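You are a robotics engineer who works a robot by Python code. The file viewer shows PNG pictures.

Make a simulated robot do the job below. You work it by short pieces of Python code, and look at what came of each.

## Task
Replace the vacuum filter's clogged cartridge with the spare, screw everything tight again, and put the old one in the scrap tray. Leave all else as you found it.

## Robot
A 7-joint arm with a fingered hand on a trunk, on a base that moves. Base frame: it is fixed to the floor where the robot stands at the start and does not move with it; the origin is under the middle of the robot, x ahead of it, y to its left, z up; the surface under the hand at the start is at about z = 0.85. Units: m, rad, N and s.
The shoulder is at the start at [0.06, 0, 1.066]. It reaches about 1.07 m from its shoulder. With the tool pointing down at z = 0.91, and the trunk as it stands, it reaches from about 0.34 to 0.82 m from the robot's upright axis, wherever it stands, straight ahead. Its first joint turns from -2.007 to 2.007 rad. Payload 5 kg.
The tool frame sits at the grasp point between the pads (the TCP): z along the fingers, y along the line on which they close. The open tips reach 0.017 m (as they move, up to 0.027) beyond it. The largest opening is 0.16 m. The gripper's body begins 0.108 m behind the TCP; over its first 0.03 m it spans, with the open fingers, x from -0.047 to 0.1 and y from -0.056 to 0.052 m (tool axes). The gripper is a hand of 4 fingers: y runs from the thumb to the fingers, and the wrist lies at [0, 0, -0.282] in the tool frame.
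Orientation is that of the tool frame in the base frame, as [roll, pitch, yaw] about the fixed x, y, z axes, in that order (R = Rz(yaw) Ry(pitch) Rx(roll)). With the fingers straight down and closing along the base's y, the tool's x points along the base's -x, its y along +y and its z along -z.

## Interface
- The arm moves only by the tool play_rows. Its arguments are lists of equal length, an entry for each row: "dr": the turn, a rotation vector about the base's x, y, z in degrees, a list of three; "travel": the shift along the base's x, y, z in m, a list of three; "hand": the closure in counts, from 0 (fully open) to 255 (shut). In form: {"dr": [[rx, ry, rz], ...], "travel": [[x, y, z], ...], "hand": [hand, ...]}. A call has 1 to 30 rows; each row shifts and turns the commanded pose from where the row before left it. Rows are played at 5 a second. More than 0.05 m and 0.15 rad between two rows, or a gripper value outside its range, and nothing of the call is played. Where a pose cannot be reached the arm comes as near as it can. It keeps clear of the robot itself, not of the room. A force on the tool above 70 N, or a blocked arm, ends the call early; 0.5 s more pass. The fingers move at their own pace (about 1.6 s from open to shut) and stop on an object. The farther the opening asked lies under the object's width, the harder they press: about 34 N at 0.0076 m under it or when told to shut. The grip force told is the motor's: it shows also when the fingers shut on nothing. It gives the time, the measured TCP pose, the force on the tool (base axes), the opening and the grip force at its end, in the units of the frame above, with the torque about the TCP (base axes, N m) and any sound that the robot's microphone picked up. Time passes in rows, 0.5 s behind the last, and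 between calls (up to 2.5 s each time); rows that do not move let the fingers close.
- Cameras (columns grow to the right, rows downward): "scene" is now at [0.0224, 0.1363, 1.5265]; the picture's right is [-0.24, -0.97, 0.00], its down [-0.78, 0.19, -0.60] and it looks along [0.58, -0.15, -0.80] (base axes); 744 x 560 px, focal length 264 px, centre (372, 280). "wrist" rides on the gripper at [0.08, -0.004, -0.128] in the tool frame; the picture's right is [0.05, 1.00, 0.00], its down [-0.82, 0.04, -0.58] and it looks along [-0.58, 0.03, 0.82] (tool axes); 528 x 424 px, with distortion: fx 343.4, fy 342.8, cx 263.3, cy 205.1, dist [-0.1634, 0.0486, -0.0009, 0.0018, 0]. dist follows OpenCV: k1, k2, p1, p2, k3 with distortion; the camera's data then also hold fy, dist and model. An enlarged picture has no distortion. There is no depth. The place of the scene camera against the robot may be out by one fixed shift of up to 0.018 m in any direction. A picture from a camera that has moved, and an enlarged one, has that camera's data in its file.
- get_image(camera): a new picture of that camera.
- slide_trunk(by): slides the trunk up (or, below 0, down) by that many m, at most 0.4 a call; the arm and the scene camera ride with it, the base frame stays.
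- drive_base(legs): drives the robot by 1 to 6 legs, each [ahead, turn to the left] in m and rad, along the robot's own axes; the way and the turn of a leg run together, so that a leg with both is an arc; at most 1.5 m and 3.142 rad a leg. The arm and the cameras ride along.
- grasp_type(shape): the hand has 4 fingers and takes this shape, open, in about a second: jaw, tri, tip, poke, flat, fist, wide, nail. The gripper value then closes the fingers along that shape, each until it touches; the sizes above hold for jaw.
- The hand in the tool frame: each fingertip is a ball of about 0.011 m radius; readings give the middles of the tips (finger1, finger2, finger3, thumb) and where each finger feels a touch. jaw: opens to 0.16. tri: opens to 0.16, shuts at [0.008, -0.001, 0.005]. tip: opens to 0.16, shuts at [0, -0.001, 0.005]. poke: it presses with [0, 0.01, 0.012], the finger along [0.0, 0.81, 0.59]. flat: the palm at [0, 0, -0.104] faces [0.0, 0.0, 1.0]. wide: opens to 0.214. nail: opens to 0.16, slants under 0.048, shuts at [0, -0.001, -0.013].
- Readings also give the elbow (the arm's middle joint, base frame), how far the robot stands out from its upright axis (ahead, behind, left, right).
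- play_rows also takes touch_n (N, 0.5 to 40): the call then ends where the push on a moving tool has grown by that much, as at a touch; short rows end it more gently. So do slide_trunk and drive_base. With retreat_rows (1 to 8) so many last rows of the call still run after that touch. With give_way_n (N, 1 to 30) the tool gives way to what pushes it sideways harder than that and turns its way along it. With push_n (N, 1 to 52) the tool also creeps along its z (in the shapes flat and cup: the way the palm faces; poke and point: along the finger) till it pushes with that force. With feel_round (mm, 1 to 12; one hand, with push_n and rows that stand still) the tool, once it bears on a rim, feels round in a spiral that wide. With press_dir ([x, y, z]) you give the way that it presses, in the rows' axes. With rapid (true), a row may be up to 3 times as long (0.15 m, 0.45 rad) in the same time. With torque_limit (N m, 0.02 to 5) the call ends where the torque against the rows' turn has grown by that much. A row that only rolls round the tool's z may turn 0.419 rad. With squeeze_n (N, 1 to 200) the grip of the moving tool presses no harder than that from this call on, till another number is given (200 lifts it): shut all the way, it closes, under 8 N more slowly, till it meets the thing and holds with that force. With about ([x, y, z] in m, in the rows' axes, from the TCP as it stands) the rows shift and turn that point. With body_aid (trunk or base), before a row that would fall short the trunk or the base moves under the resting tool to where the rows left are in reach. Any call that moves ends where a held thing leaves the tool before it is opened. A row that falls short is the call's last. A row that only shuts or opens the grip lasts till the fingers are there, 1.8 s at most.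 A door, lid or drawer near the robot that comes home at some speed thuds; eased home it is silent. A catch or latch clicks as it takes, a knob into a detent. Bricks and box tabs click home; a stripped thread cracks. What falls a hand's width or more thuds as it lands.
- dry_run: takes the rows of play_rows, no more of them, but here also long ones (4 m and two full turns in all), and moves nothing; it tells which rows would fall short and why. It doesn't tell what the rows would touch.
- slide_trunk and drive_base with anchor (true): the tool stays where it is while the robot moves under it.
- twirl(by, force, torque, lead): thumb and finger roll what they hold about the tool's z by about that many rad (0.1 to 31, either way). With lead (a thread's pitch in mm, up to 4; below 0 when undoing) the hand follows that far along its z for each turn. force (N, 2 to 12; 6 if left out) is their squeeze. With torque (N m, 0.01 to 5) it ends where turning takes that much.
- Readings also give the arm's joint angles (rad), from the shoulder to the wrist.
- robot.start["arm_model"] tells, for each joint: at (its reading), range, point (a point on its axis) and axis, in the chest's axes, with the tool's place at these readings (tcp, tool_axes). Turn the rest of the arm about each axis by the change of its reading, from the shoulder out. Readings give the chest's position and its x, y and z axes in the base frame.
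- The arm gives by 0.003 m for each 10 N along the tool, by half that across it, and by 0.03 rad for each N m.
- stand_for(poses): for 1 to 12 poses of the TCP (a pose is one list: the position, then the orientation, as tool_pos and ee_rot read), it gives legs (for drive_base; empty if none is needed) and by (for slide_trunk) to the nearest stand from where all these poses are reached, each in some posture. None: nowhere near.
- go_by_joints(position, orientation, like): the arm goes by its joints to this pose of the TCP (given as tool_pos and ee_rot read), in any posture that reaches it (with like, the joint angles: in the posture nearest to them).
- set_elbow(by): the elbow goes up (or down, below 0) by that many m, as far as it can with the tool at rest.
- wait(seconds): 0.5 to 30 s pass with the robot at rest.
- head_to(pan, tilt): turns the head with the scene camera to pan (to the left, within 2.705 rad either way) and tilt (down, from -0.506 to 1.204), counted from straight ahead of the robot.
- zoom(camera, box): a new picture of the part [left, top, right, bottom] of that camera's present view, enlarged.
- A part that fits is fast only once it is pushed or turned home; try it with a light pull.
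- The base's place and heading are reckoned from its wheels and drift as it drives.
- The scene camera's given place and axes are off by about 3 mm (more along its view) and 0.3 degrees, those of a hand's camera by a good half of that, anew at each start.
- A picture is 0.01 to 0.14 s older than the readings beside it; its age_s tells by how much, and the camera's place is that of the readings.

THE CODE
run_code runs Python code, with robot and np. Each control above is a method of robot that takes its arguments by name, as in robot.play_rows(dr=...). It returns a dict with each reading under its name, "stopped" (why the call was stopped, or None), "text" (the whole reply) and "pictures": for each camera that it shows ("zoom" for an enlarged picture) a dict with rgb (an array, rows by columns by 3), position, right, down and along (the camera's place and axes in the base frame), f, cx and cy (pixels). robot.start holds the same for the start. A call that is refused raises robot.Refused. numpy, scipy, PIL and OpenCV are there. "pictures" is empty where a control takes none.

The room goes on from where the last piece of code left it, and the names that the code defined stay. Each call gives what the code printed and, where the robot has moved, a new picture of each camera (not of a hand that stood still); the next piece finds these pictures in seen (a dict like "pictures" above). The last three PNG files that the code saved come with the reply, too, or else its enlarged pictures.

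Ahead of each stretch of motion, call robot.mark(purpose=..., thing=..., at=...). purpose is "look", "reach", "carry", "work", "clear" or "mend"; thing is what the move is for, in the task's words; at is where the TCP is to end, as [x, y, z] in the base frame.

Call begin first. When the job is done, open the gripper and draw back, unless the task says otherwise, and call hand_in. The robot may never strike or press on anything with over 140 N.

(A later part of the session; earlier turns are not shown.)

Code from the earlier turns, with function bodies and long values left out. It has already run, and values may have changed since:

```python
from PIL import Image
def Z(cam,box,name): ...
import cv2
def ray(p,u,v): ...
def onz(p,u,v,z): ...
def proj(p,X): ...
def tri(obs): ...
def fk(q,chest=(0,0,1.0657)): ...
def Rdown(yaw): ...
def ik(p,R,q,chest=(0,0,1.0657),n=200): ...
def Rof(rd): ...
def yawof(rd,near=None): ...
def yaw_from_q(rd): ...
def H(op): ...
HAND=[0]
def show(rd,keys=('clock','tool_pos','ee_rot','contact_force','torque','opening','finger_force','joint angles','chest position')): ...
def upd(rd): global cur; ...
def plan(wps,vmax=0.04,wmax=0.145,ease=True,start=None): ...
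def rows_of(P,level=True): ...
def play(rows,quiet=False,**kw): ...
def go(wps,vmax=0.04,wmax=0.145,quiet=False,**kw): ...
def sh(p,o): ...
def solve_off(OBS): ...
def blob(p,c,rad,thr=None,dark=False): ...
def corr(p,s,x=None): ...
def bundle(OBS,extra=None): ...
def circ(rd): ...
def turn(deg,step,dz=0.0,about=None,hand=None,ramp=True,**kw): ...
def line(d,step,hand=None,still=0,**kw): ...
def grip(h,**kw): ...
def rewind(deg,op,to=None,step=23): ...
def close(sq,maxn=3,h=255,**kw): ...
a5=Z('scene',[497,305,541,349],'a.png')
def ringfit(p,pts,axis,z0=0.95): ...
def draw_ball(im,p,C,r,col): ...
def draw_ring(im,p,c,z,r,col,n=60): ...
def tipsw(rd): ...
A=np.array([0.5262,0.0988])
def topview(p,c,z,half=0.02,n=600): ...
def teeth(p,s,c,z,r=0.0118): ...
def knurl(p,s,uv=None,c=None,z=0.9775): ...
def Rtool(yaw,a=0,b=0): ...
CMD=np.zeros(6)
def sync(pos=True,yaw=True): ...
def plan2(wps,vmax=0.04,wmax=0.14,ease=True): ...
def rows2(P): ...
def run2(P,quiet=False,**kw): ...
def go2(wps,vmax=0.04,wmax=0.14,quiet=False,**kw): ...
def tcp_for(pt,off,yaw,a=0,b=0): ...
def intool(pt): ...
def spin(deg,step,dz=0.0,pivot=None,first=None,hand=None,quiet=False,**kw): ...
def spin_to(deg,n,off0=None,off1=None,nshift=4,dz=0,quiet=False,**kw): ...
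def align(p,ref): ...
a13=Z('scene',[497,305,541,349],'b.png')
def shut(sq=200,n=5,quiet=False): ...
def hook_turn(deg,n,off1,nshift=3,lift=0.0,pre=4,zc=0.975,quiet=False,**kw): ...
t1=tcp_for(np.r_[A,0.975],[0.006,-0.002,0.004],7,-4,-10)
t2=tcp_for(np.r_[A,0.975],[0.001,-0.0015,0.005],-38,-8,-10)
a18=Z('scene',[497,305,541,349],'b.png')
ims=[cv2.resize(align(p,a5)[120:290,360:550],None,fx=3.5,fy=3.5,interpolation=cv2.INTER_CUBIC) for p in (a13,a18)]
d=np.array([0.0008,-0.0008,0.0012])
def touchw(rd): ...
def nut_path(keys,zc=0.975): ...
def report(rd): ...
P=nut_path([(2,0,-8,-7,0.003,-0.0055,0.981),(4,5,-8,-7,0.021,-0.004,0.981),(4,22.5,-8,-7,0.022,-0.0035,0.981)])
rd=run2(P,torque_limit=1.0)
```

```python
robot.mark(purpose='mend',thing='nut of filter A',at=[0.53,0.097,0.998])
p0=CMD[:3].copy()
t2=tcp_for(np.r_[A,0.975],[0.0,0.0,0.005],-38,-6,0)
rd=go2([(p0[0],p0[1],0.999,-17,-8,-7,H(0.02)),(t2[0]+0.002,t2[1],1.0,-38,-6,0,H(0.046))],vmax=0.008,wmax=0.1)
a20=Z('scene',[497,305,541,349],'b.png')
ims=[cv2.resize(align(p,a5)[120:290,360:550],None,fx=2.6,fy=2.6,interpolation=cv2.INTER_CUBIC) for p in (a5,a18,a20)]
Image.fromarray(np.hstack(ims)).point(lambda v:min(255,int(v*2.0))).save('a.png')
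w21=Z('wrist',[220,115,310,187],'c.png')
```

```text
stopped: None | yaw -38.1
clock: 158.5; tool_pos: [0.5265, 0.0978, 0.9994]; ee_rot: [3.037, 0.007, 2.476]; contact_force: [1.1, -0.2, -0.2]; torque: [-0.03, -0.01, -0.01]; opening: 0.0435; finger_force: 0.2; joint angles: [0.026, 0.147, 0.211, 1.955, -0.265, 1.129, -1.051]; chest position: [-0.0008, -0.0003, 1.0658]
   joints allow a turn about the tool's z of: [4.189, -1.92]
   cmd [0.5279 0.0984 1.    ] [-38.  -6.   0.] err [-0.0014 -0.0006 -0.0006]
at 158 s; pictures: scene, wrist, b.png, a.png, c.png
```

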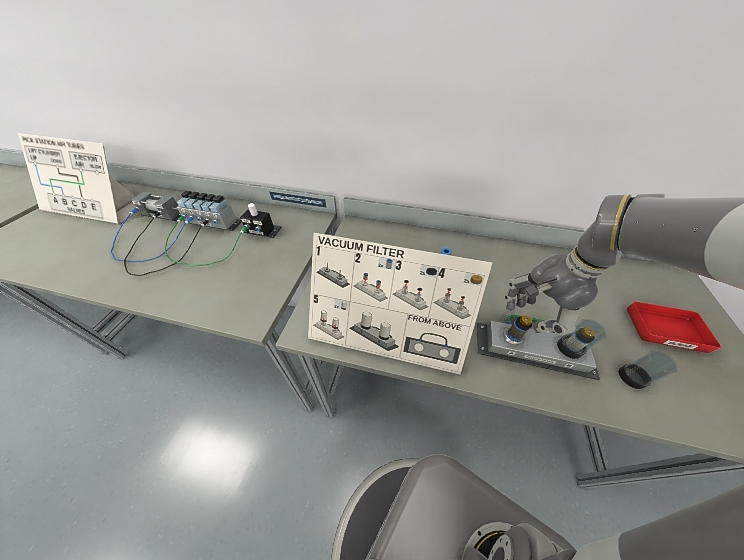

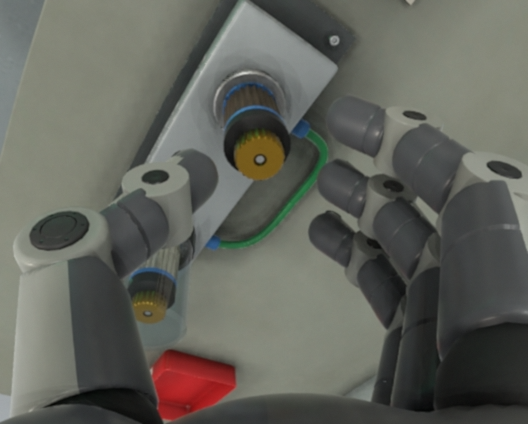

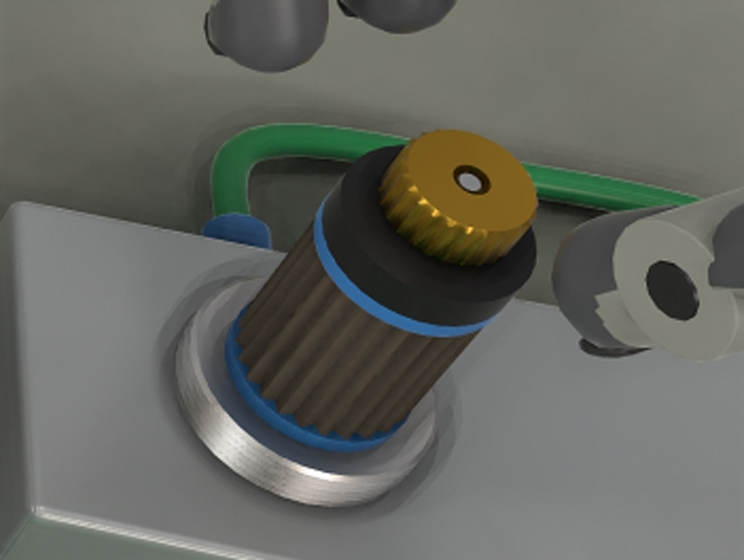

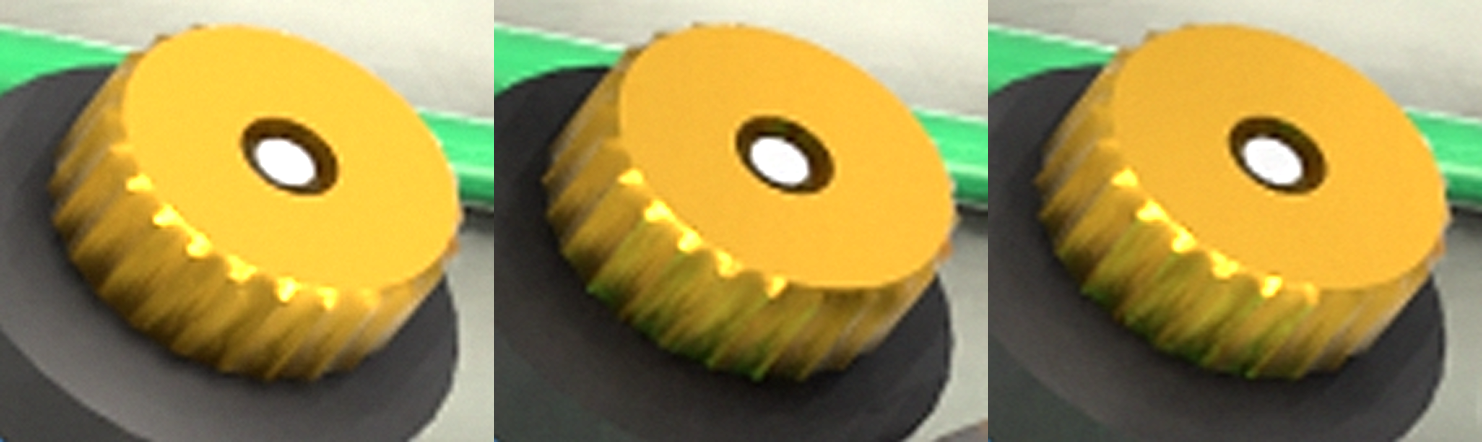

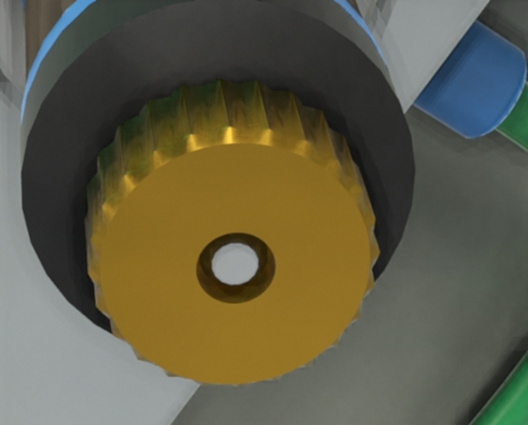

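```python
robot.mark(purpose='mend',thing='nut of filter A',at=[0.519,0.106,0.981])
t2=tcp_for(np.r_[A,0.975],[-0.0112,-0.002,0.006],-38,-7,2);t2[2]=0.9818
rd=go2([(t2[0]+0.002,t2[1]-0.002,0.992,-38,-7,2,H(0.046)),(*t2,-38,-7,2,H(0.046))],vmax=0.006,wmax=0.1)
print(intool(np.r_[A,0.975]))
w22=Z('wrist',[170,120,370,280],'a.png')
pc=corr(w22,0);print(proj(pc,np.r_[A,0.9775]))
```

```text
stopped: None | yaw -37.8
clock: 160.0; tool_pos: [0.5175, 0.1064, 0.9826]; ee_rot: [3.019, -0.038, 2.485]; contact_force: [0.0, 0.3, 0.7]; torque: [0.02, 0.0, -0.01]; opening: 0.0437; finger_force: 0.0; joint angles: [0.037, 0.161, 0.216, 1.988, -0.202, 1.093, -1.08]; chest position: [-0.0008, -0.0003, 1.0658]
   joints allow a turn about the tool's z of: [4.189, -1.92]
   cmd [0.5183 0.1065 0.9818] [-38.  -7.   2.] err [-0.0008 -0.0001  0.0008]
[-0.0118 -0.0016  0.007 ]
[[242.1468 209.7483]]
at 160 s; pictures: scene, wrist, a.png
```

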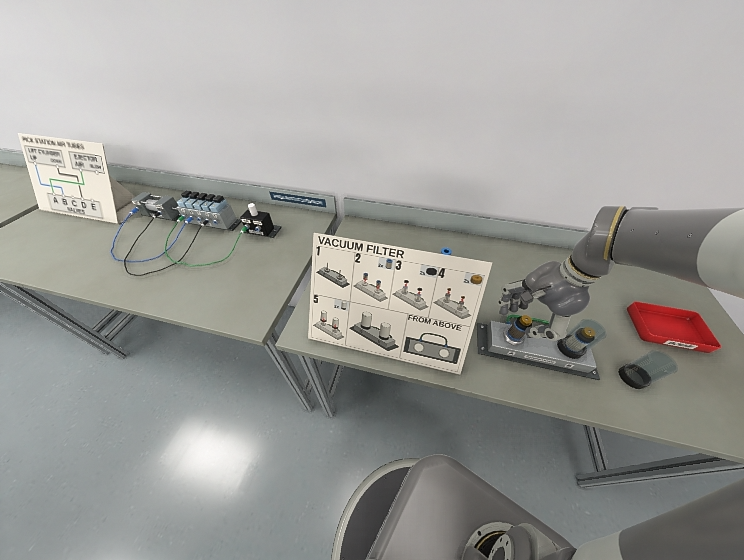

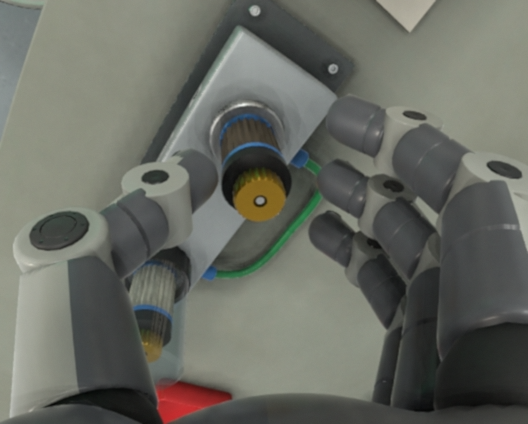

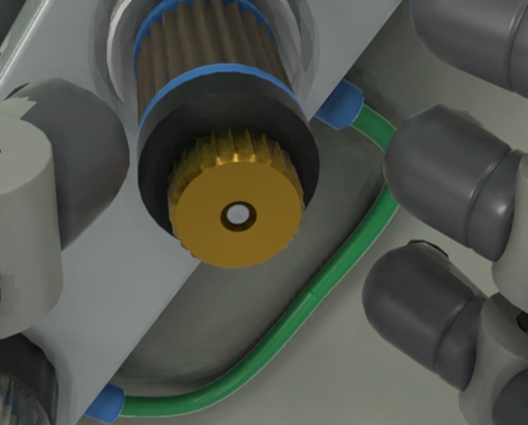

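```python
d=Rtool(*CMD[3:])@np.array([-0.0012,-0.0003,0]);d[2]=-0.001
rd=play(dict(dr=[[0,0,0]],travel=[d.tolist()],hand=[H(0.044)]),quiet=True);CMD[:3]+=d
print(rd['tool_pos'],intool(np.r_[A,0.975]))
rd=shut(n=6);report(rd)
w23=Z('wrist',[170,120,370,280],'a.png')
```

```text
[0.5182, 0.1049, 0.9815] [-0.0103 -0.0007  0.0061]
stopped: None | yaw -37.7
clock: 163.1; tool_pos: [0.5185, 0.1043, 0.981]; ee_rot: [3.017, -0.034, 2.485]; contact_force: [-3.1, -3.3, 0.9]; torque: [0.05, -0.2, 0.09]; opening: 0.009; finger_force: 34.2; joint angles: [0.04, 0.157, 0.216, 1.997, -0.197, 1.08, -1.086]; chest position: [-0.001, -0.0006, 1.0658]
   mean force: [-0.75, -0.62, 0.24] / touch: [-, [-0.0035, 0.009, 0.0063], [-0.0242, 0.0066, 0.0182], [-0.0034, -0.0111, 0.0037]] / joints allow a turn about the tool's z of: [4.189, -1.92]
[[0.0302, -0.0048, -0.0008], [-0.0002, 0.0156, 0.007], [-0.0303, 0.0095, 0.0065], [0.0, -0.0201, 0.0028]]
   tau about rod 0.132 F tool [ 0.4714 -4.3613 -1.4376] rod in tool [-0.0097 -0.0004  0.0057] [[0.0302, -0.0048, -0.0008], [-0.0002, 0.0156, 0.007], [-0.0303, 0.0095, 0.0065], [0.0, -0.0201, 0.0028]]
   tip z [0.9822 0.976  0.9747 0.9757] touch z [None, 0.9758, 0.9629, 0.9758]
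at 163 s; pictures: scene, wrist, a.png
```

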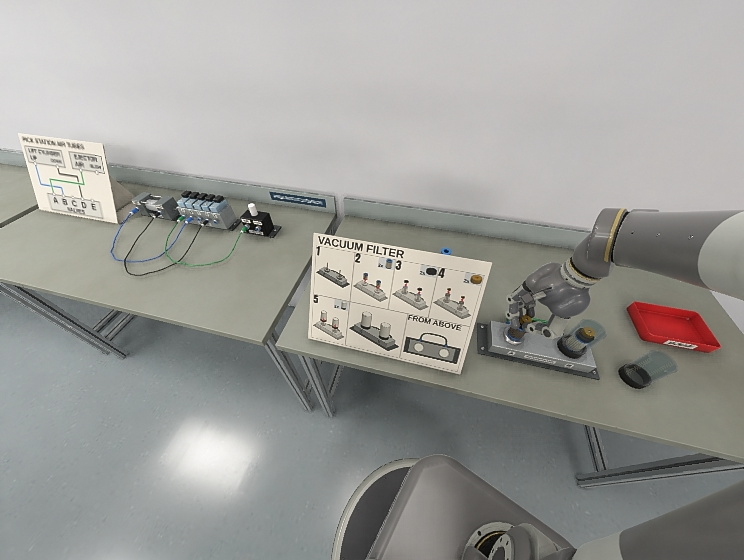

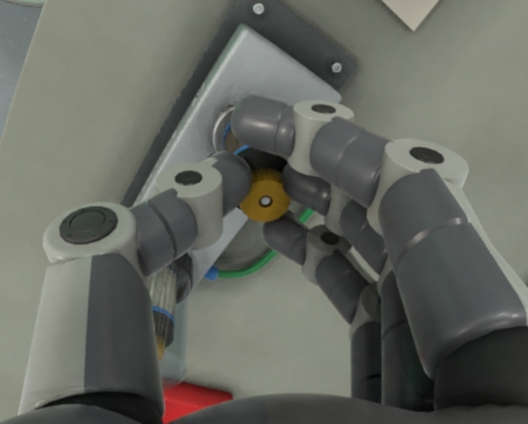

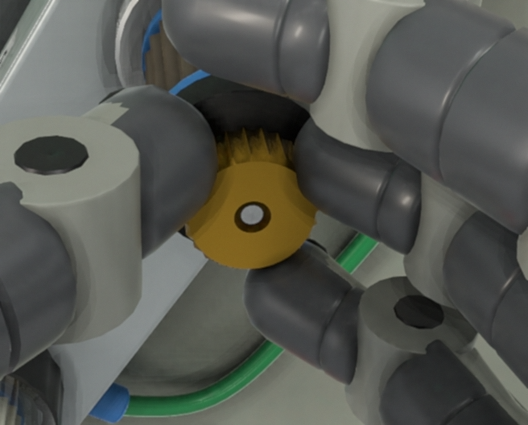

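```python
robot.mark(purpose='work',thing='nut of filter A',at=[0.516,0.105,0.981])
P=nut_path([(2,0,-7,1.5,-0.021,0.000,0.9805),(2,0,-7,0,-0.027,0.000,0.9805)])
rd=run2(P);report(rd)
w24=Z('wrist',[215,160,305,232],'a.png')
a21=Z('scene',[497,305,541,349],'b.png')
```

```text
stopped: None | yaw -38.4
clock: 164.2; tool_pos: [0.5114, 0.1058, 0.9802]; ee_rot: [3.017, 0.009, 2.471]; contact_force: [18.4, -17.9, 0.4]; torque: [-0.18, -0.1, -0.08]; opening: 0.0047; finger_force: 33.7; joint angles: [0.017, 0.12, 0.22, 2.04, -0.215, 1.03, -1.014]; chest position: [0.0009, -0.001, 1.0654]
   touch: [-, [-0.0062, 0.0096, 0.0062], [-0.0253, 0.0075, 0.0066], [-0.0071, -0.0113, 0.0072]] / joints allow a turn about the tool's z of: [4.014, -2.094]
   cmd [0.5045 0.1149 0.9805] [-38.  -7.   0.] err [ 0.0069 -0.0091 -0.0003]
   tau about rod 0.056 F tool [-25.5421  -2.5479  -0.4906] rod in tool [-0.0159  0.003   0.0058] [[0.0303, -0.0087, -0.0002], [-0.0002, 0.0148, 0.0073], [-0.0296, 0.0108, 0.0072], [-0.0003, -0.0154, 0.0019]]
   tip z [0.979  0.9748 0.9747 0.9764] touch z [None, 0.9753, 0.9748, 0.9717]
at 164 s; pictures: scene, wrist, a.png, b.png
```

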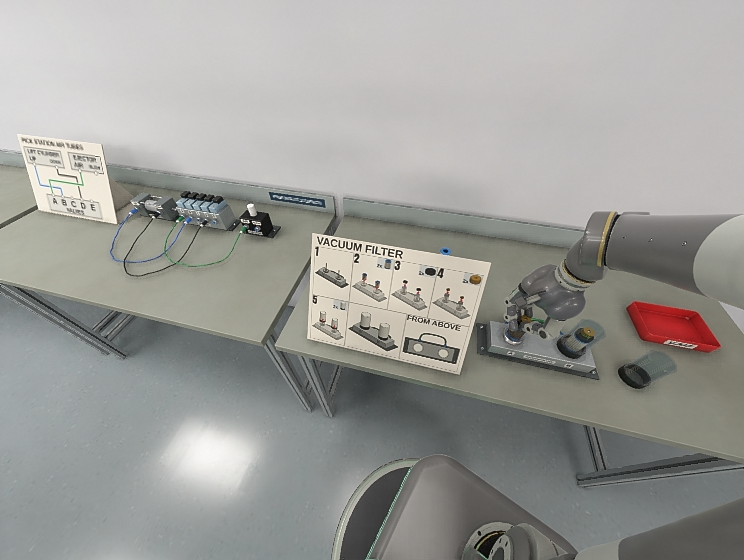

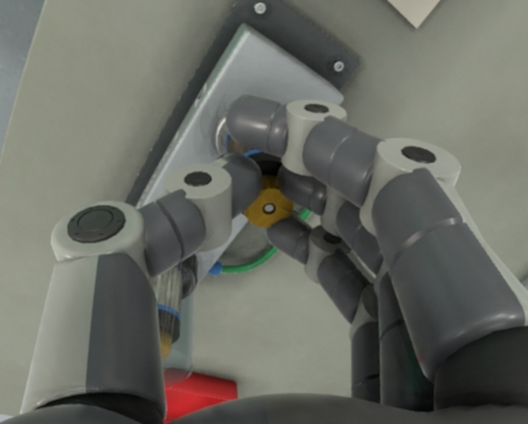

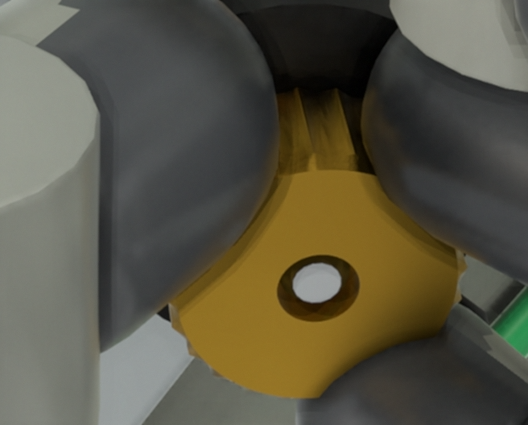

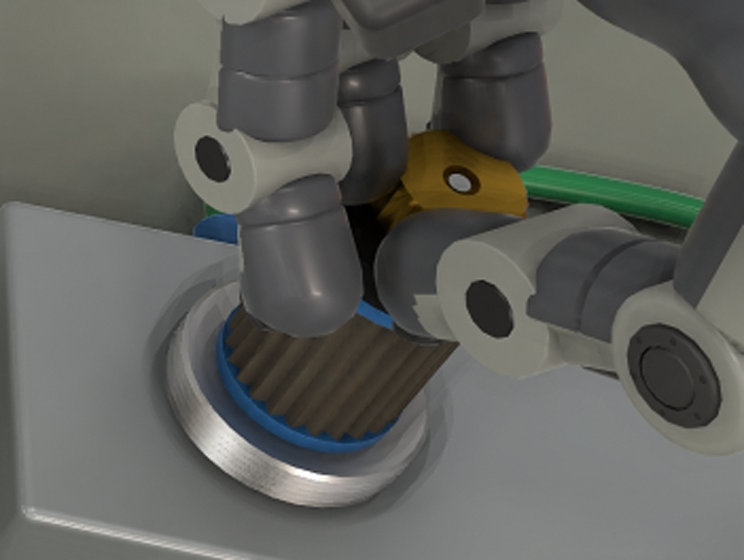

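```python
P=nut_path([(7,22.5,-7,0,-0.027,0.000,0.9805)])
rd=run2(P,torque_limit=1.0);report(rd)
w25=Z('wrist',[215,160,305,232],'c.png')
Image.fromarray(np.hstack([w24['rgb'],w25['rgb']])).point(lambda v:min(255,int(v*1.8))).save('a.png')
a22=Z('scene',[497,305,541,349],'b.png')
```

```text
stopped: None | yaw -16.7
clock: 166.0; tool_pos: [0.5118, 0.0993, 0.9802]; ee_rot: [3.02, 0.011, 2.85]; contact_force: [28.6, -10.5, 0.7]; torque: [0.01, -0.08, -0.6]; opening: 0.0039; finger_force: 33.9; joint angles: [0.068, 0.134, 0.239, 2.021, -0.204, 1.082, -1.454]; chest position: [0.0027, -0.0016, 1.0655]
   touch: [-, [-0.0032, 0.0121, 0.0085], [-0.0233, 0.0077, 0.0061], [-0.0052, -0.007, 0.0049]] / joints allow a turn about the tool's z of: [4.538, -1.571]
   cmd [0.5    0.1054 0.9805] [-15.5  -7.    0. ] err [ 0.0118 -0.0061 -0.0003]
   tau about rod -0.463 F tool [-30.4171  -1.777   -0.5853] rod in tool [-0.0139  0.003   0.0058] [[0.0303, -0.0087, -0.0002], [0.0005, 0.0176, 0.0083], [-0.03, 0.0096, 0.0064], [0.0007, -0.0129, 0.0027]]
   tip z [0.979  0.9741 0.9753 0.9759] touch z [None, 0.9733, 0.9753, 0.9745]
at 166 s; pictures: scene, wrist, c.png, a.png, b.png
```

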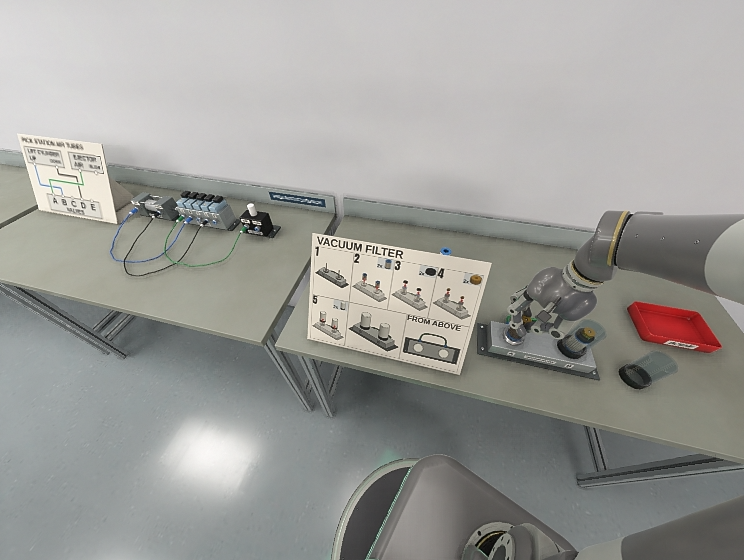

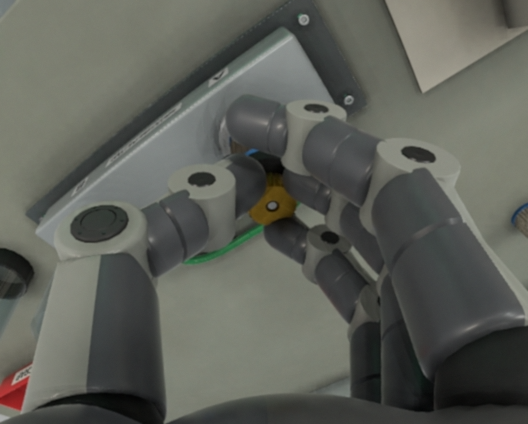

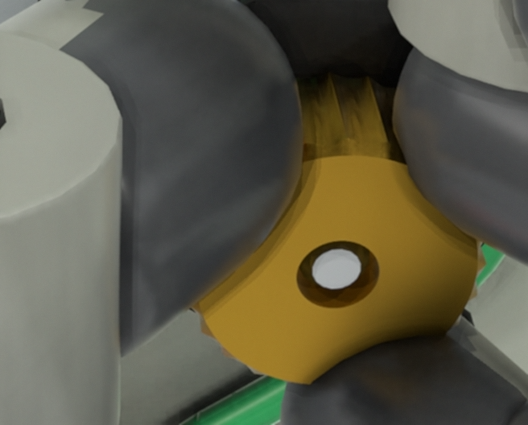

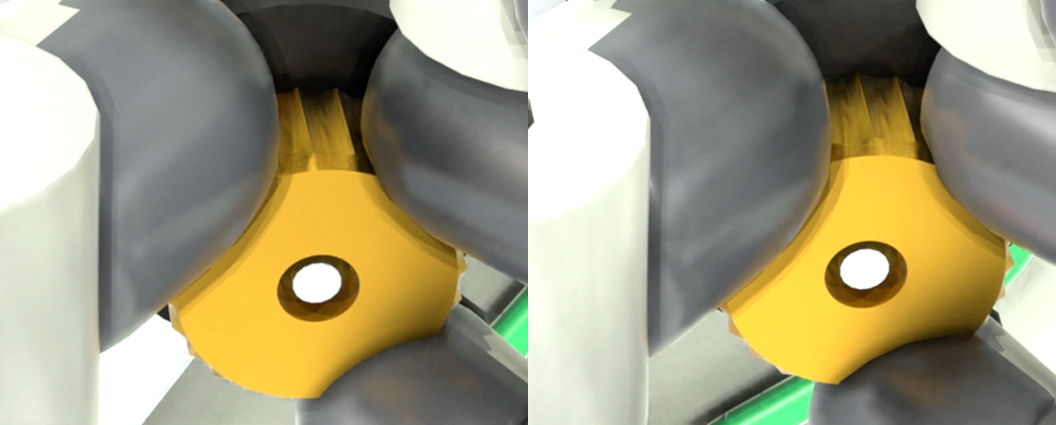

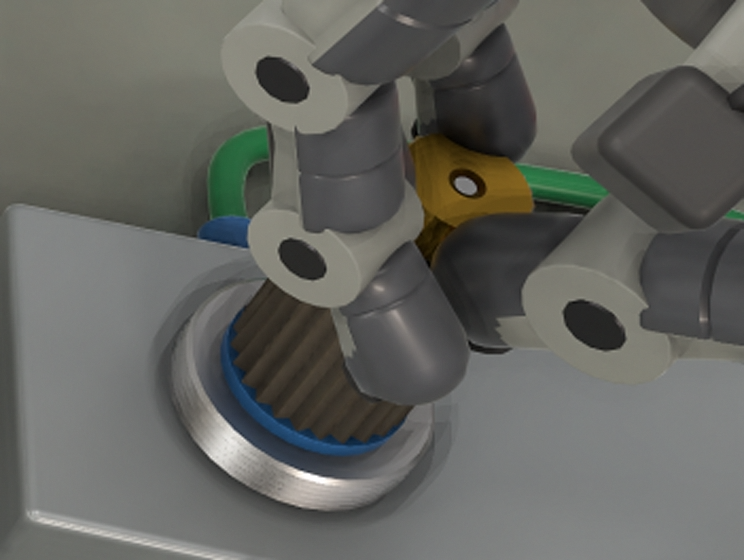

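```python
P=nut_path([(2,1,-7,0,-0.032,0.002,0.9805),(3,8,-7,0,-0.032,0.002,0.9805)])
rd=run2(P,torque_limit=0.6);report(rd)
w26=Z('wrist',[215,160,305,232],'c.png')
Image.fromarray(np.hstack([w25['rgb'],w26['rgb']])).point(lambda v:min(255,int(v*1.8))).save('a.png')
a23=Z('scene',[497,305,541,349],'b.png')
```

```text
stopped: None | yaw -8.3
clock: 167.2; tool_pos: [0.5109, 0.0966, 0.981]; ee_rot: [3.017, 0.023, 2.995]; contact_force: [43.0, -3.9, 0.1]; torque: [0.04, -0.2, -0.36]; opening: 0.0034; finger_force: 33.8; joint angles: [0.087, 0.131, 0.246, 2.023, -0.195, 1.089, -1.62]; chest position: [0.0044, 0.0, 1.0655]
   touch: [-, [-0.0049, 0.0122, 0.0071], [-0.024, 0.0089, 0.0068], [-0.005, -0.0052, 0.0028]] / joints allow a turn about the tool's z of: [4.712, -1.396]
   cmd [0.4941 0.1003 0.9805] [-7.5 -7.   0. ] err [ 0.0168 -0.0037  0.0005]
   tau about rod -0.206 F tool [-43.0994   2.2932   1.1856] rod in tool [-0.0147  0.0036  0.0068] [[0.0303, -0.0087, -0.0002], [-0.0001, 0.0184, 0.0081], [-0.03, 0.0106, 0.0071], [-0.0001, -0.0124, 0.0024]]
   tip z [0.9794 0.9753 0.976  0.9771] touch z [None, 0.9756, 0.9759, 0.9777]
at 167 s; pictures: scene, wrist, c.png, a.png, b.png
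```

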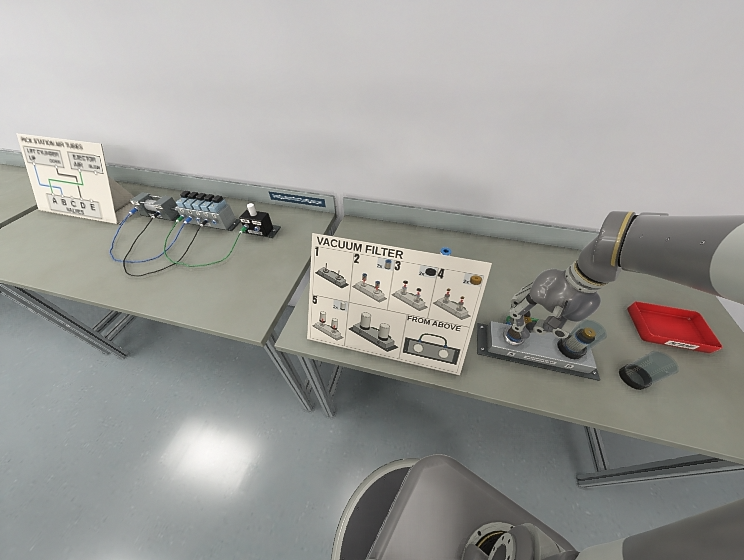

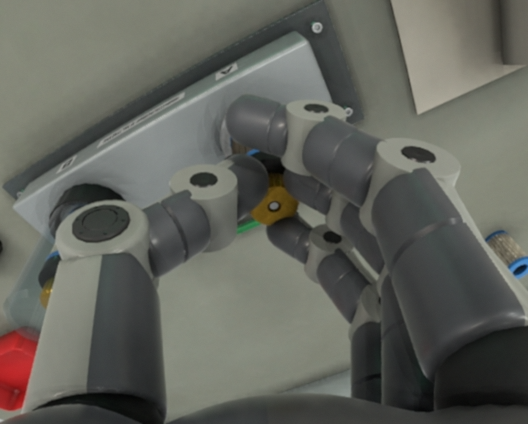

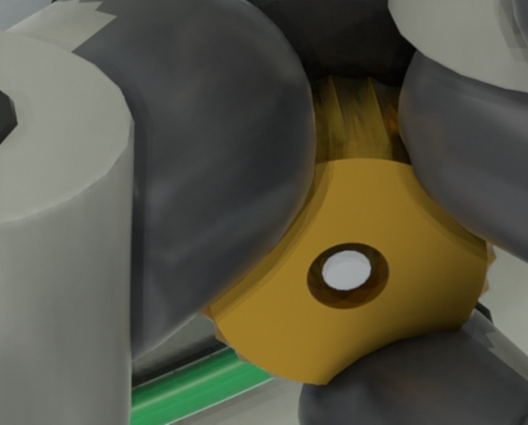

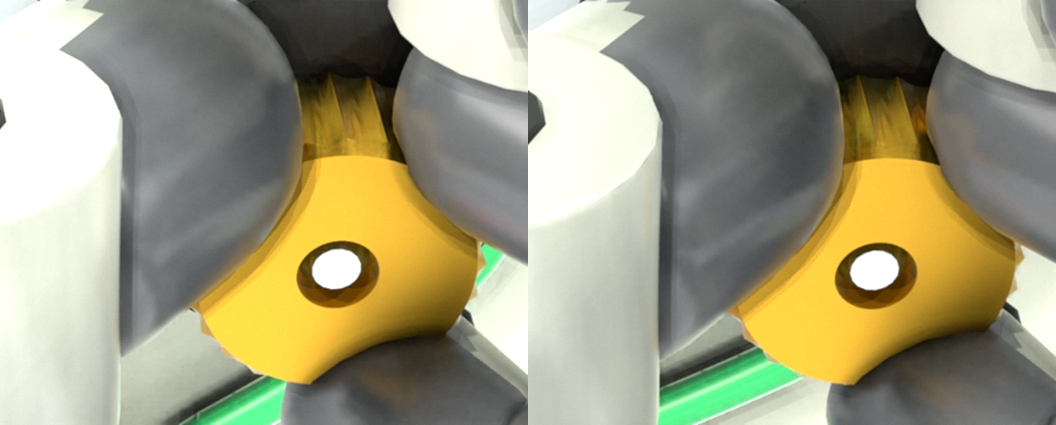

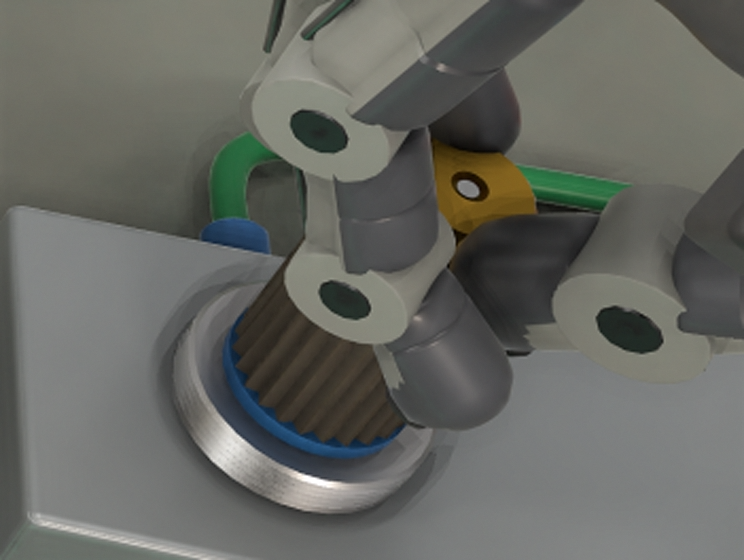

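```python
P=nut_path([(3,12,-7,0,-0.024,0.003,0.9803),(8,64,-7,0,-0.017,0.003,0.9803)])
rd=run2(P,torque_limit=0.6);report(rd)
w27=Z('wrist',[215,160,305,232],'c.png')
Image.fromarray(np.hstack([w26['rgb'],w27['rgb']])).point(lambda v:min(255,int(v*1.8))).save('a.png')
```

```text
stopped: None | yaw 56.3
clock: 169.8; tool_pos: [0.5213, 0.0854, 0.9818]; ee_rot: [3.02, 0.004, -2.159]; contact_force: [7.1, 8.0, 1.0]; torque: [0.25, 0.02, -0.15]; opening: 0.0035; finger_force: 34.1; joint angles: [0.176, 0.271, 0.354, 1.859, -0.375, 1.316, -2.749]; chest position: [-0.0008, 0.0001, 1.066]
   touch: [-, [-0.0043, 0.0113, 0.0087], [-0.0238, 0.0092, 0.0069], [-0.0051, -0.0049, 0.003]] / joints allow a turn about the tool's z of: [5.934, -0.349]
   cmd [0.5199 0.0826 0.9803] [56.5 -7.   0. ] err [0.0014 0.0028 0.0015]
   tau about rod -0.094 F tool [-10.599   -1.3408  -1.1286] rod in tool [-0.0138  0.0025  0.0072] [[0.0303, -0.0087, -0.0002], [-0.0001, 0.0184, 0.0081], [-0.03, 0.0106, 0.0071], [-0.0001, -0.0124, 0.0024]]
   tip z [0.9808 0.976  0.9762 0.9779] touch z [None, 0.9746, 0.9762, 0.9782]
at 170 s; pictures: scene, wrist, c.png, a.png
```

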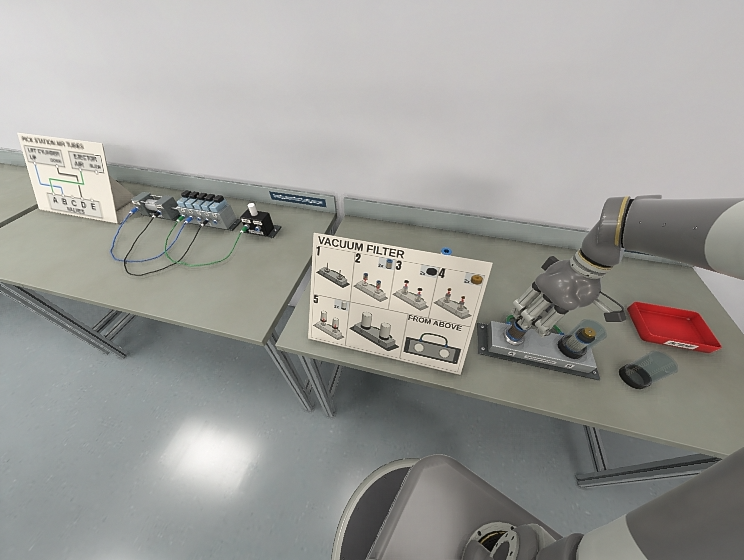

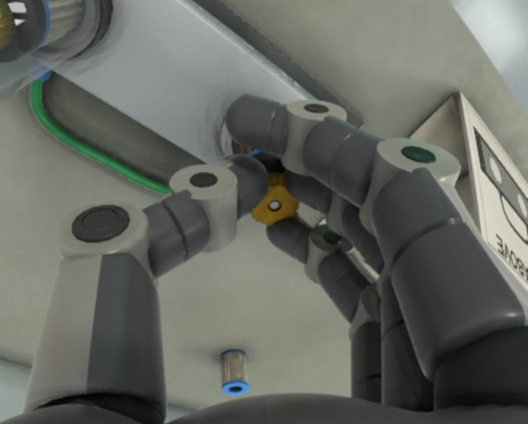

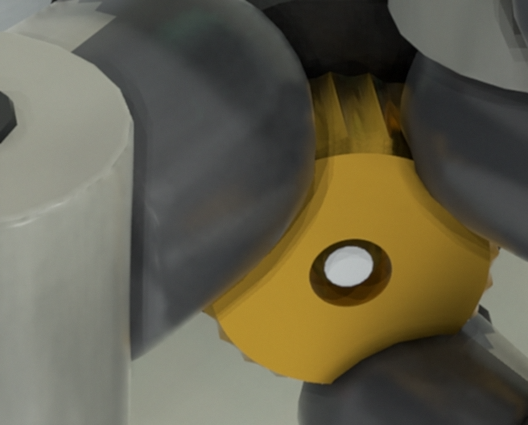

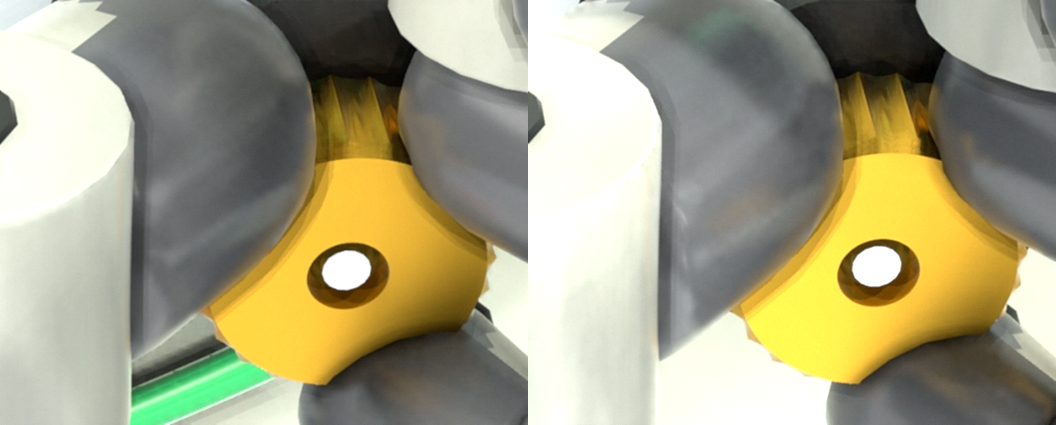

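```python
def roll_path(deg,step,off=None,dz=0.0,hand=None,nshift=3,zc=None):
    """level tool turning about rod A; off = rod's commanded xy in the tool frame at the end of the first nshift rows"""
    o0=(Rdown(CMD[3]).T@np.r_[A-CMD[:2],0])[:2];o1=o0 if off is None else np.array(off)
    n=int(np.ceil(abs(deg)/step));w=np.r_[0.35,np.ones(n-1),0.65];s=np.r_[0,np.cumsum(w)/w.sum()];P=[]
    for k,a in enumerate(s):
        y=CMD[3]+np.radians(deg)*a;o=o0+(o1-o0)*min(1,k/nshift)
        P.append(np.r_[A-(Rdown(y)@np.r_[o,0])[:2],CMD[2]+dz*a,y,0,0,HAND[0] if hand is None else hand])
    return np.array(P)
robot.mark(purpose='work',thing='nut of filter A',at=[0.526,0.099,0.985])
rd=grip(H(0.044),quiet=True)
t=tcp_for(np.r_[A,0.975],[0,-0.001,0.006],30);t[2]=0.981
P1=plan2([(*t,30,0,0,H(0.04))],vmax=0.006,wmax=0.14,ease=False)
save=CMD.copy();CMD[:]=P1[-1,:6];P2=roll_path(-288,23,hand=H(0.036));CMD[:]=save
rd=run2(np.vstack([P1,P2[1:]]))
print(intool(np.r_[A,0.975]))
rd=shut(18,n=4);report(rd)
w28=Z('wrist',[170,110,370,270],'a.png')
```

```text
stopped: None | yaw -258.4
clock: 176.3; tool_pos: [0.5248, 0.0981, 0.9797]; ee_rot: [-3.138, 0.005, -1.368]; contact_force: [0.5, -0.8, -0.9]; torque: [0.01, -0.01, -0.01]; opening: 0.0352; finger_force: 0.0; joint angles: [-0.464, 0.218, -0.291, 1.916, -0.248, 1.19, 2.751]; chest position: [-0.0013, -0.0004, 1.066]
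   joints allow a turn about the tool's z of: [0.349, -5.934]
   cmd [0.5252 0.0986 0.981 ] [-258.    0.    0.] err [-0.0004 -0.0005 -0.0013]
[-0.0004 -0.0015  0.0047]
stopped: None | yaw -258.0
clock: 178.2; tool_pos: [0.5272, 0.0991, 0.9798]; ee_rot: [-3.137, 0.004, -1.361]; contact_force: [5.6, 1.4, 0.2]; torque: [0.02, 0.05, -0.03]; opening: 0.0126; finger_force: 17.6; joint angles: [-0.464, 0.222, -0.29, 1.913, -0.248, 1.189, 2.745]; chest position: [-0.0007, -0.0003, 1.066]
   mean force: [1.11, 0.16, 0.14] / touch: [-, [-0.0004, 0.0139, 0.0054], -, [-0.0001, -0.0099, 0.0029]] / joints allow a turn about the tool's z of: [0.349, -5.934]
[[0.0301, 0.0032, 0.0033], [0.0005, 0.022, 0.0064], [-0.0294, 0.0031, 0.0028], [-0.0007, -0.0195, 0.0032]]
   tau about rod -0.03 F tool [-0.2038 -5.7696 -0.1727] rod in tool [0.0001 0.0011 0.0048] [[0.0301, 0.0032, 0.0033], [0.0005, 0.022, 0.0064], [-0.0294, 0.0031, 0.0028], [-0.0007, -0.0195, 0.0032]]
   tip z [0.9764 0.9733 0.9771 0.9767] touch z [None, 0.9743, None, 0.9769]
at 178 s; pictures: scene, wrist, a.png
```

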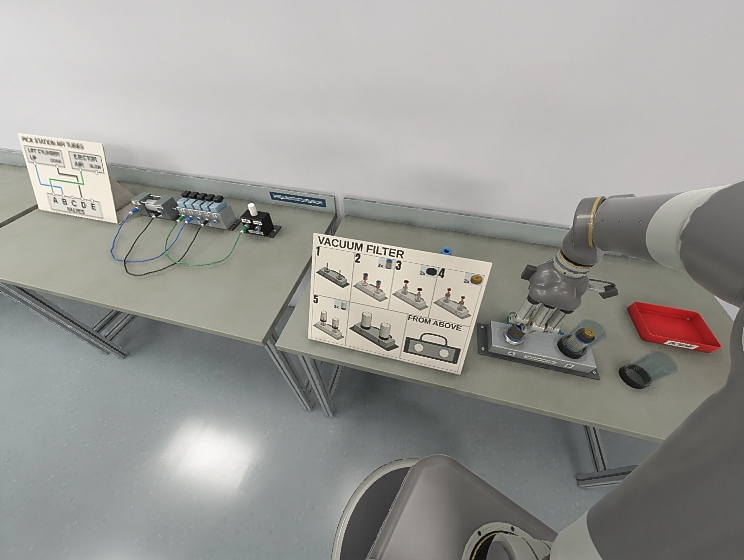

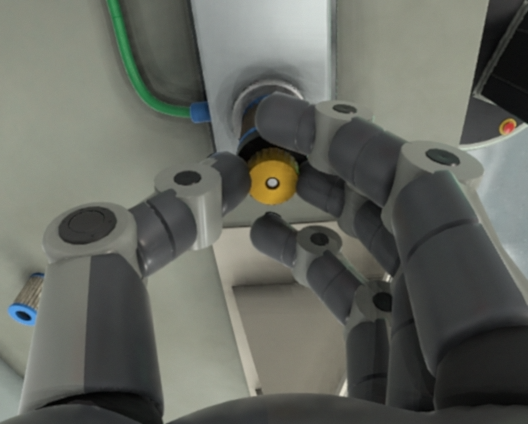

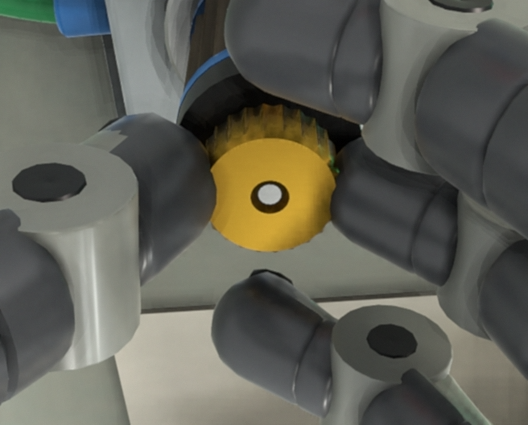

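```python
rd=run2(roll_path(328,22,off=[0,0.0035],dz=0.0015),torque_limit=0.3);report(rd)
w29=Z('wrist',[225,148,315,220],'a.png')
a24=Z('scene',[497,305,541,349],'b.png')
```

```text
stopped: None | yaw 70.3
clock: 181.9; tool_pos: [0.5304, 0.0968, 0.9814]; ee_rot: [3.138, -0.004, -1.914]; contact_force: [-2.2, -1.1, -3.2]; torque: [0.01, 0.1, -0.03]; opening: 0.008; finger_force: 17.5; joint angles: [0.133, 0.239, 0.384, 1.895, -0.436, 1.211, -2.838]; chest position: [-0.0011, -0.0005, 1.0667]
   touch: [-, [-0.0006, 0.0163, 0.0072], -, [0.0006, -0.0084, 0.0034]] / joints allow a turn about the tool's z of: [6.109, -0.175]
   cmd [0.5295 0.0976 0.9825] [70.  0.  0.] err [ 0.0009 -0.0008 -0.0011]
   tau about rod -0.039 F tool [1.7633 1.69   3.2132] rod in tool [-0.0005  0.0046  0.0064] [[0.0297, -0.0002, 0.0035], [0.0006, 0.0236, 0.007], [-0.0303, 0.0002, 0.0026], [0.0002, -0.0177, 0.0037]]
   tip z [0.978  0.9745 0.9787 0.9776] touch z [None, 0.9743, None, 0.978]
at 182 s; pictures: scene, wrist, a.png, b.png
```

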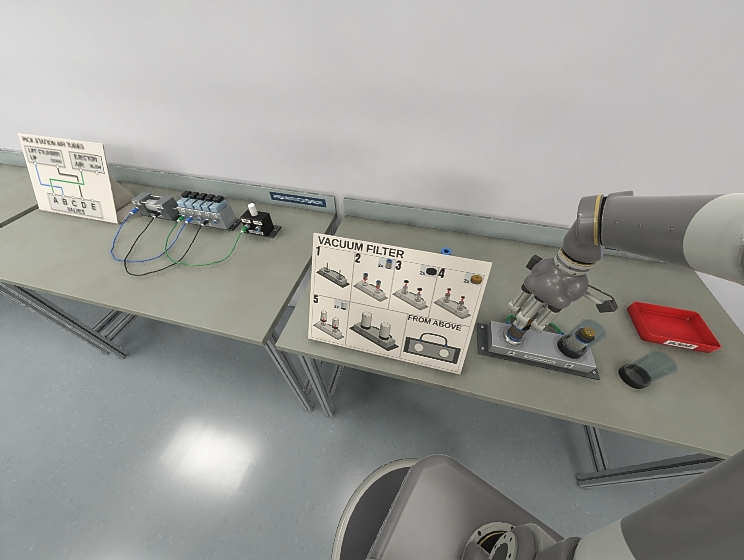

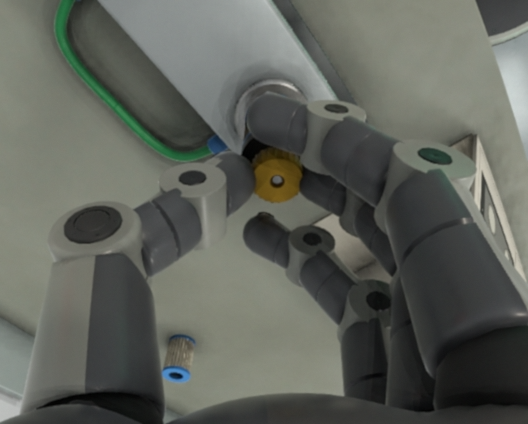

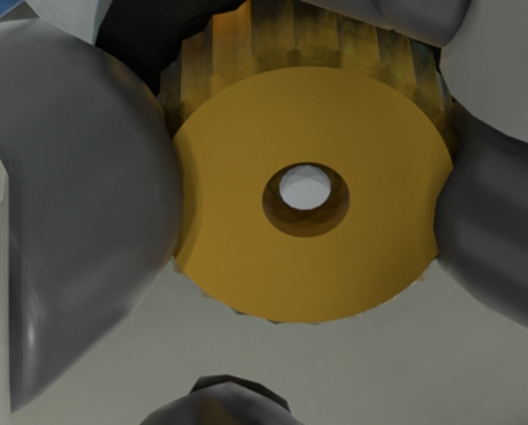

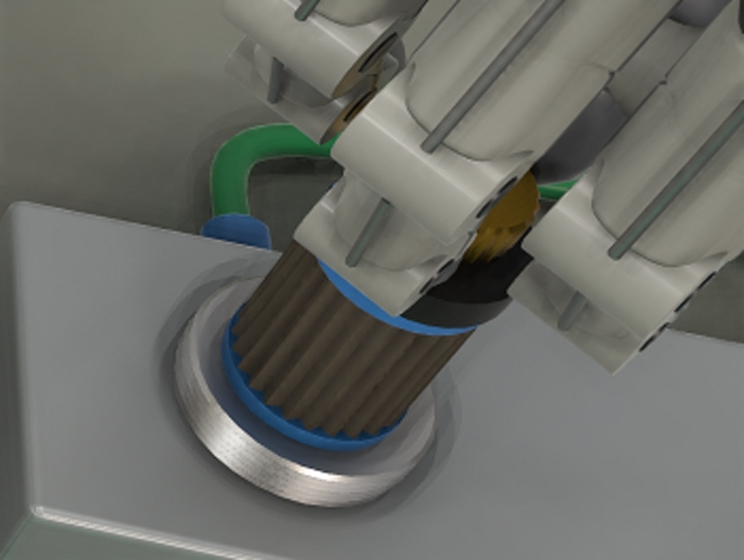

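```python
def nut_stroke(zgrip,deg=328,dz=0.0022):
    grip(H(0.036),quiet=True)
    run2(roll_path(-258-np.degrees(CMD[3]),23,off=[0,-0.001],dz=zgrip-CMD[2],nshift=8),quiet=True)
    shut(18,n=4,quiet=True)
    rd=run2(roll_path(deg,22,off=[0,0.003],dz=dz),torque_limit=0.3);report(rd)
    return rd
rd=nut_stroke(0.9817)
w30=Z('wrist',[225,148,315,220],'a.png')
if rd['contact_force'][2]<-2 and not rd['stopped']:
    rd=nut_stroke(0.9826)
    w31=Z('wrist',[225,148,315,220],'b.png')
```

```text
stopped: None | yaw 70.4
clock: 193.1; tool_pos: [0.5296, 0.0969, 0.9811]; ee_rot: [3.137, 0.0, -1.913]; contact_force: [0.1, 1.2, -2.8]; torque: [0.07, 0.08, -0.06]; opening: 0.0091; finger_force: 18.0; joint angles: [0.134, 0.236, 0.384, 1.899, -0.433, 1.21, -2.84]; chest position: [-0.0009, -0.0004, 1.0667]
   touch: [-, [-0.0008, 0.0149, 0.0071], -, [0.0001, -0.0088, 0.003]] / joints allow a turn about the tool's z of: [6.109, -0.175]
   cmd [0.529  0.0978 0.9839] [70.  0.  0.] err [ 0.0006 -0.0009 -0.0028]
   tau about rod -0.056 F tool [-1.164   0.2956  2.8014] rod in tool [-0.0006  0.0038  0.0061] [[0.0298, -0.0025, 0.0016], [-0.0001, 0.023, 0.0073], [-0.0295, -0.0011, 0.0018], [0.0003, -0.0191, 0.003]]
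   tip z [0.9795 0.9739 0.9793 0.978 ] touch z [None, 0.9741, None, 0.9781]
stopped: None | yaw 70.3
clock: 203.8; tool_pos: [0.5265, 0.0973, 0.9827]; ee_rot: [-3.141, -0.003, -1.915]; contact_force: [0.4, -0.5, 1.3]; torque: [0.02, 0.06, -0.02]; opening: 0.0088; finger_force: 18.4; joint angles: [0.129, 0.232, 0.379, 1.901, -0.436, 1.208, -2.831]; chest position: [0.001, -0.0001, 1.0669]
   touch: [-, [0.0003, 0.0149, 0.0067], -, [-0.0006, -0.0091, 0.0047]] / joints allow a turn about the tool's z of: [6.109, -0.175]
   cmd [0.529  0.0978 0.9848] [70.  0.  0.] err [-0.0025 -0.0005 -0.0021]
   tau about rod -0.02 F tool [ 0.3396 -0.546  -1.2987] rod in tool [-0.0013  0.0008  0.0077] [[0.0303, 0.0002, 0.0026], [0.0002, 0.0231, 0.0074], [-0.0298, 0.0007, 0.0029], [0.0006, -0.0192, 0.004]]
   tip z [0.9802 0.9753 0.9797 0.9787] touch z [None, 0.976, None, 0.978]
at 204 s; pictures: scene, wrist, a.png, b.png
```

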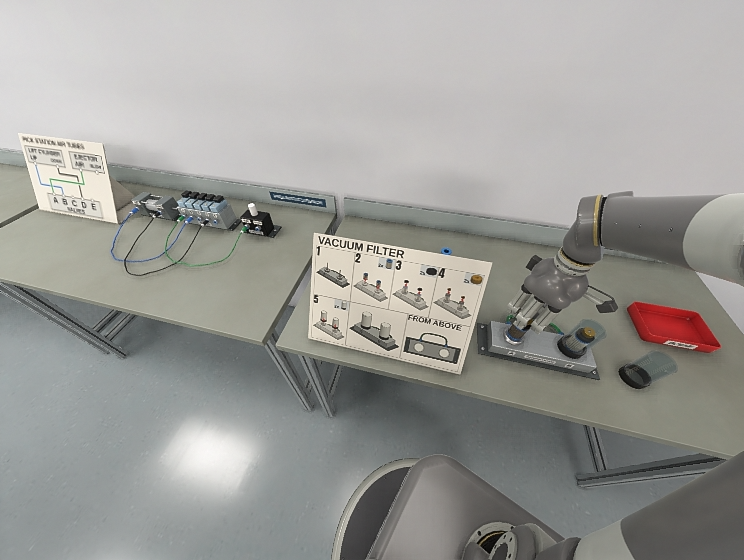

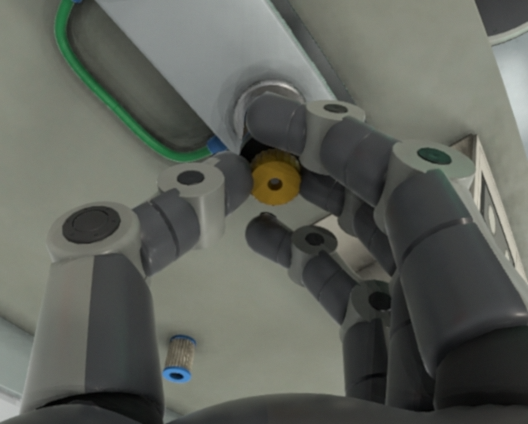

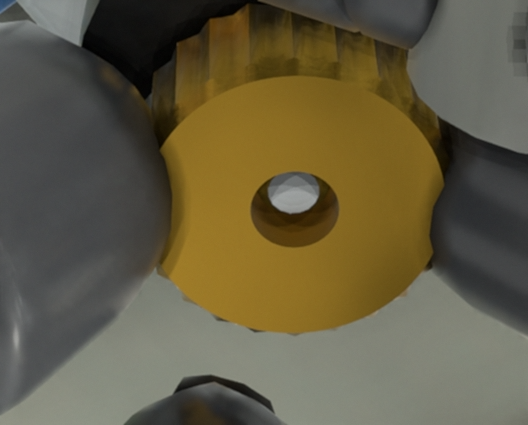

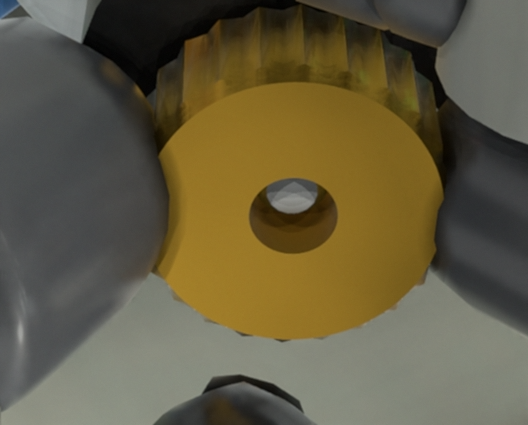

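```python
def move(d,step,still=0,quiet=False,hand=None,**kw):
    d=np.array(d,float);n=max(1,int(np.ceil(np.linalg.norm(d)/step-1e-9)));h=HAND[0] if hand is None else hand
    P=np.array([np.r_[CMD[:3]+d*min(k,n)/n,CMD[3:],h] for k in range(n+1+still)])
    return run2(P,quiet=quiet,**kw)
rd=move([0,0,0.008],0.002,touch_n=4);report(rd)
```

```text
stopped: stopped in row 3: the force on the tool changed by as much as was asked; the commanded pose now lies on the row's line, as far along as the tool got | yaw 69.6
clock: 204.9; tool_pos: [0.5265, 0.0972, 0.9832]; ee_rot: [-3.139, -0.003, -1.926]; contact_force: [-0.2, -0.7, -1.9]; torque: [0.02, 0.03, -0.02]; opening: 0.0083; finger_force: 17.7; joint angles: [0.127, 0.232, 0.379, 1.901, -0.435, 1.208, -2.826]; chest position: [0.001, -0.0001, 1.0669]
   touch: [-, [-0.0001, 0.0154, 0.0069], -, [-0.0005, -0.0085, 0.0042]] / joints allow a turn about the tool's z of: [5.934, -0.175] / stopped in row 3: the force on the tool changed by as much as was asked; the commanded pose now lies on the row's line, as far along as the tool got
   cmd [0.529  0.0978 0.9848] [70.  0.  0.] err [-0.0025 -0.0006 -0.0016]
   tau about rod -0.021 F tool [ 0.7202 -0.051   1.9023] rod in tool [-0.0014  0.0009  0.0082] [[0.0303, 0.0002, 0.0026], [0.0002, 0.0231, 0.0074], [-0.0298, 0.0007, 0.0029], [0.0006, -0.0192, 0.004]]
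   tip z [0.9807 0.9757 0.9802 0.9793] touch z [None, 0.9763, None, 0.979]
at 205 s; pictures: scene, wrist
```

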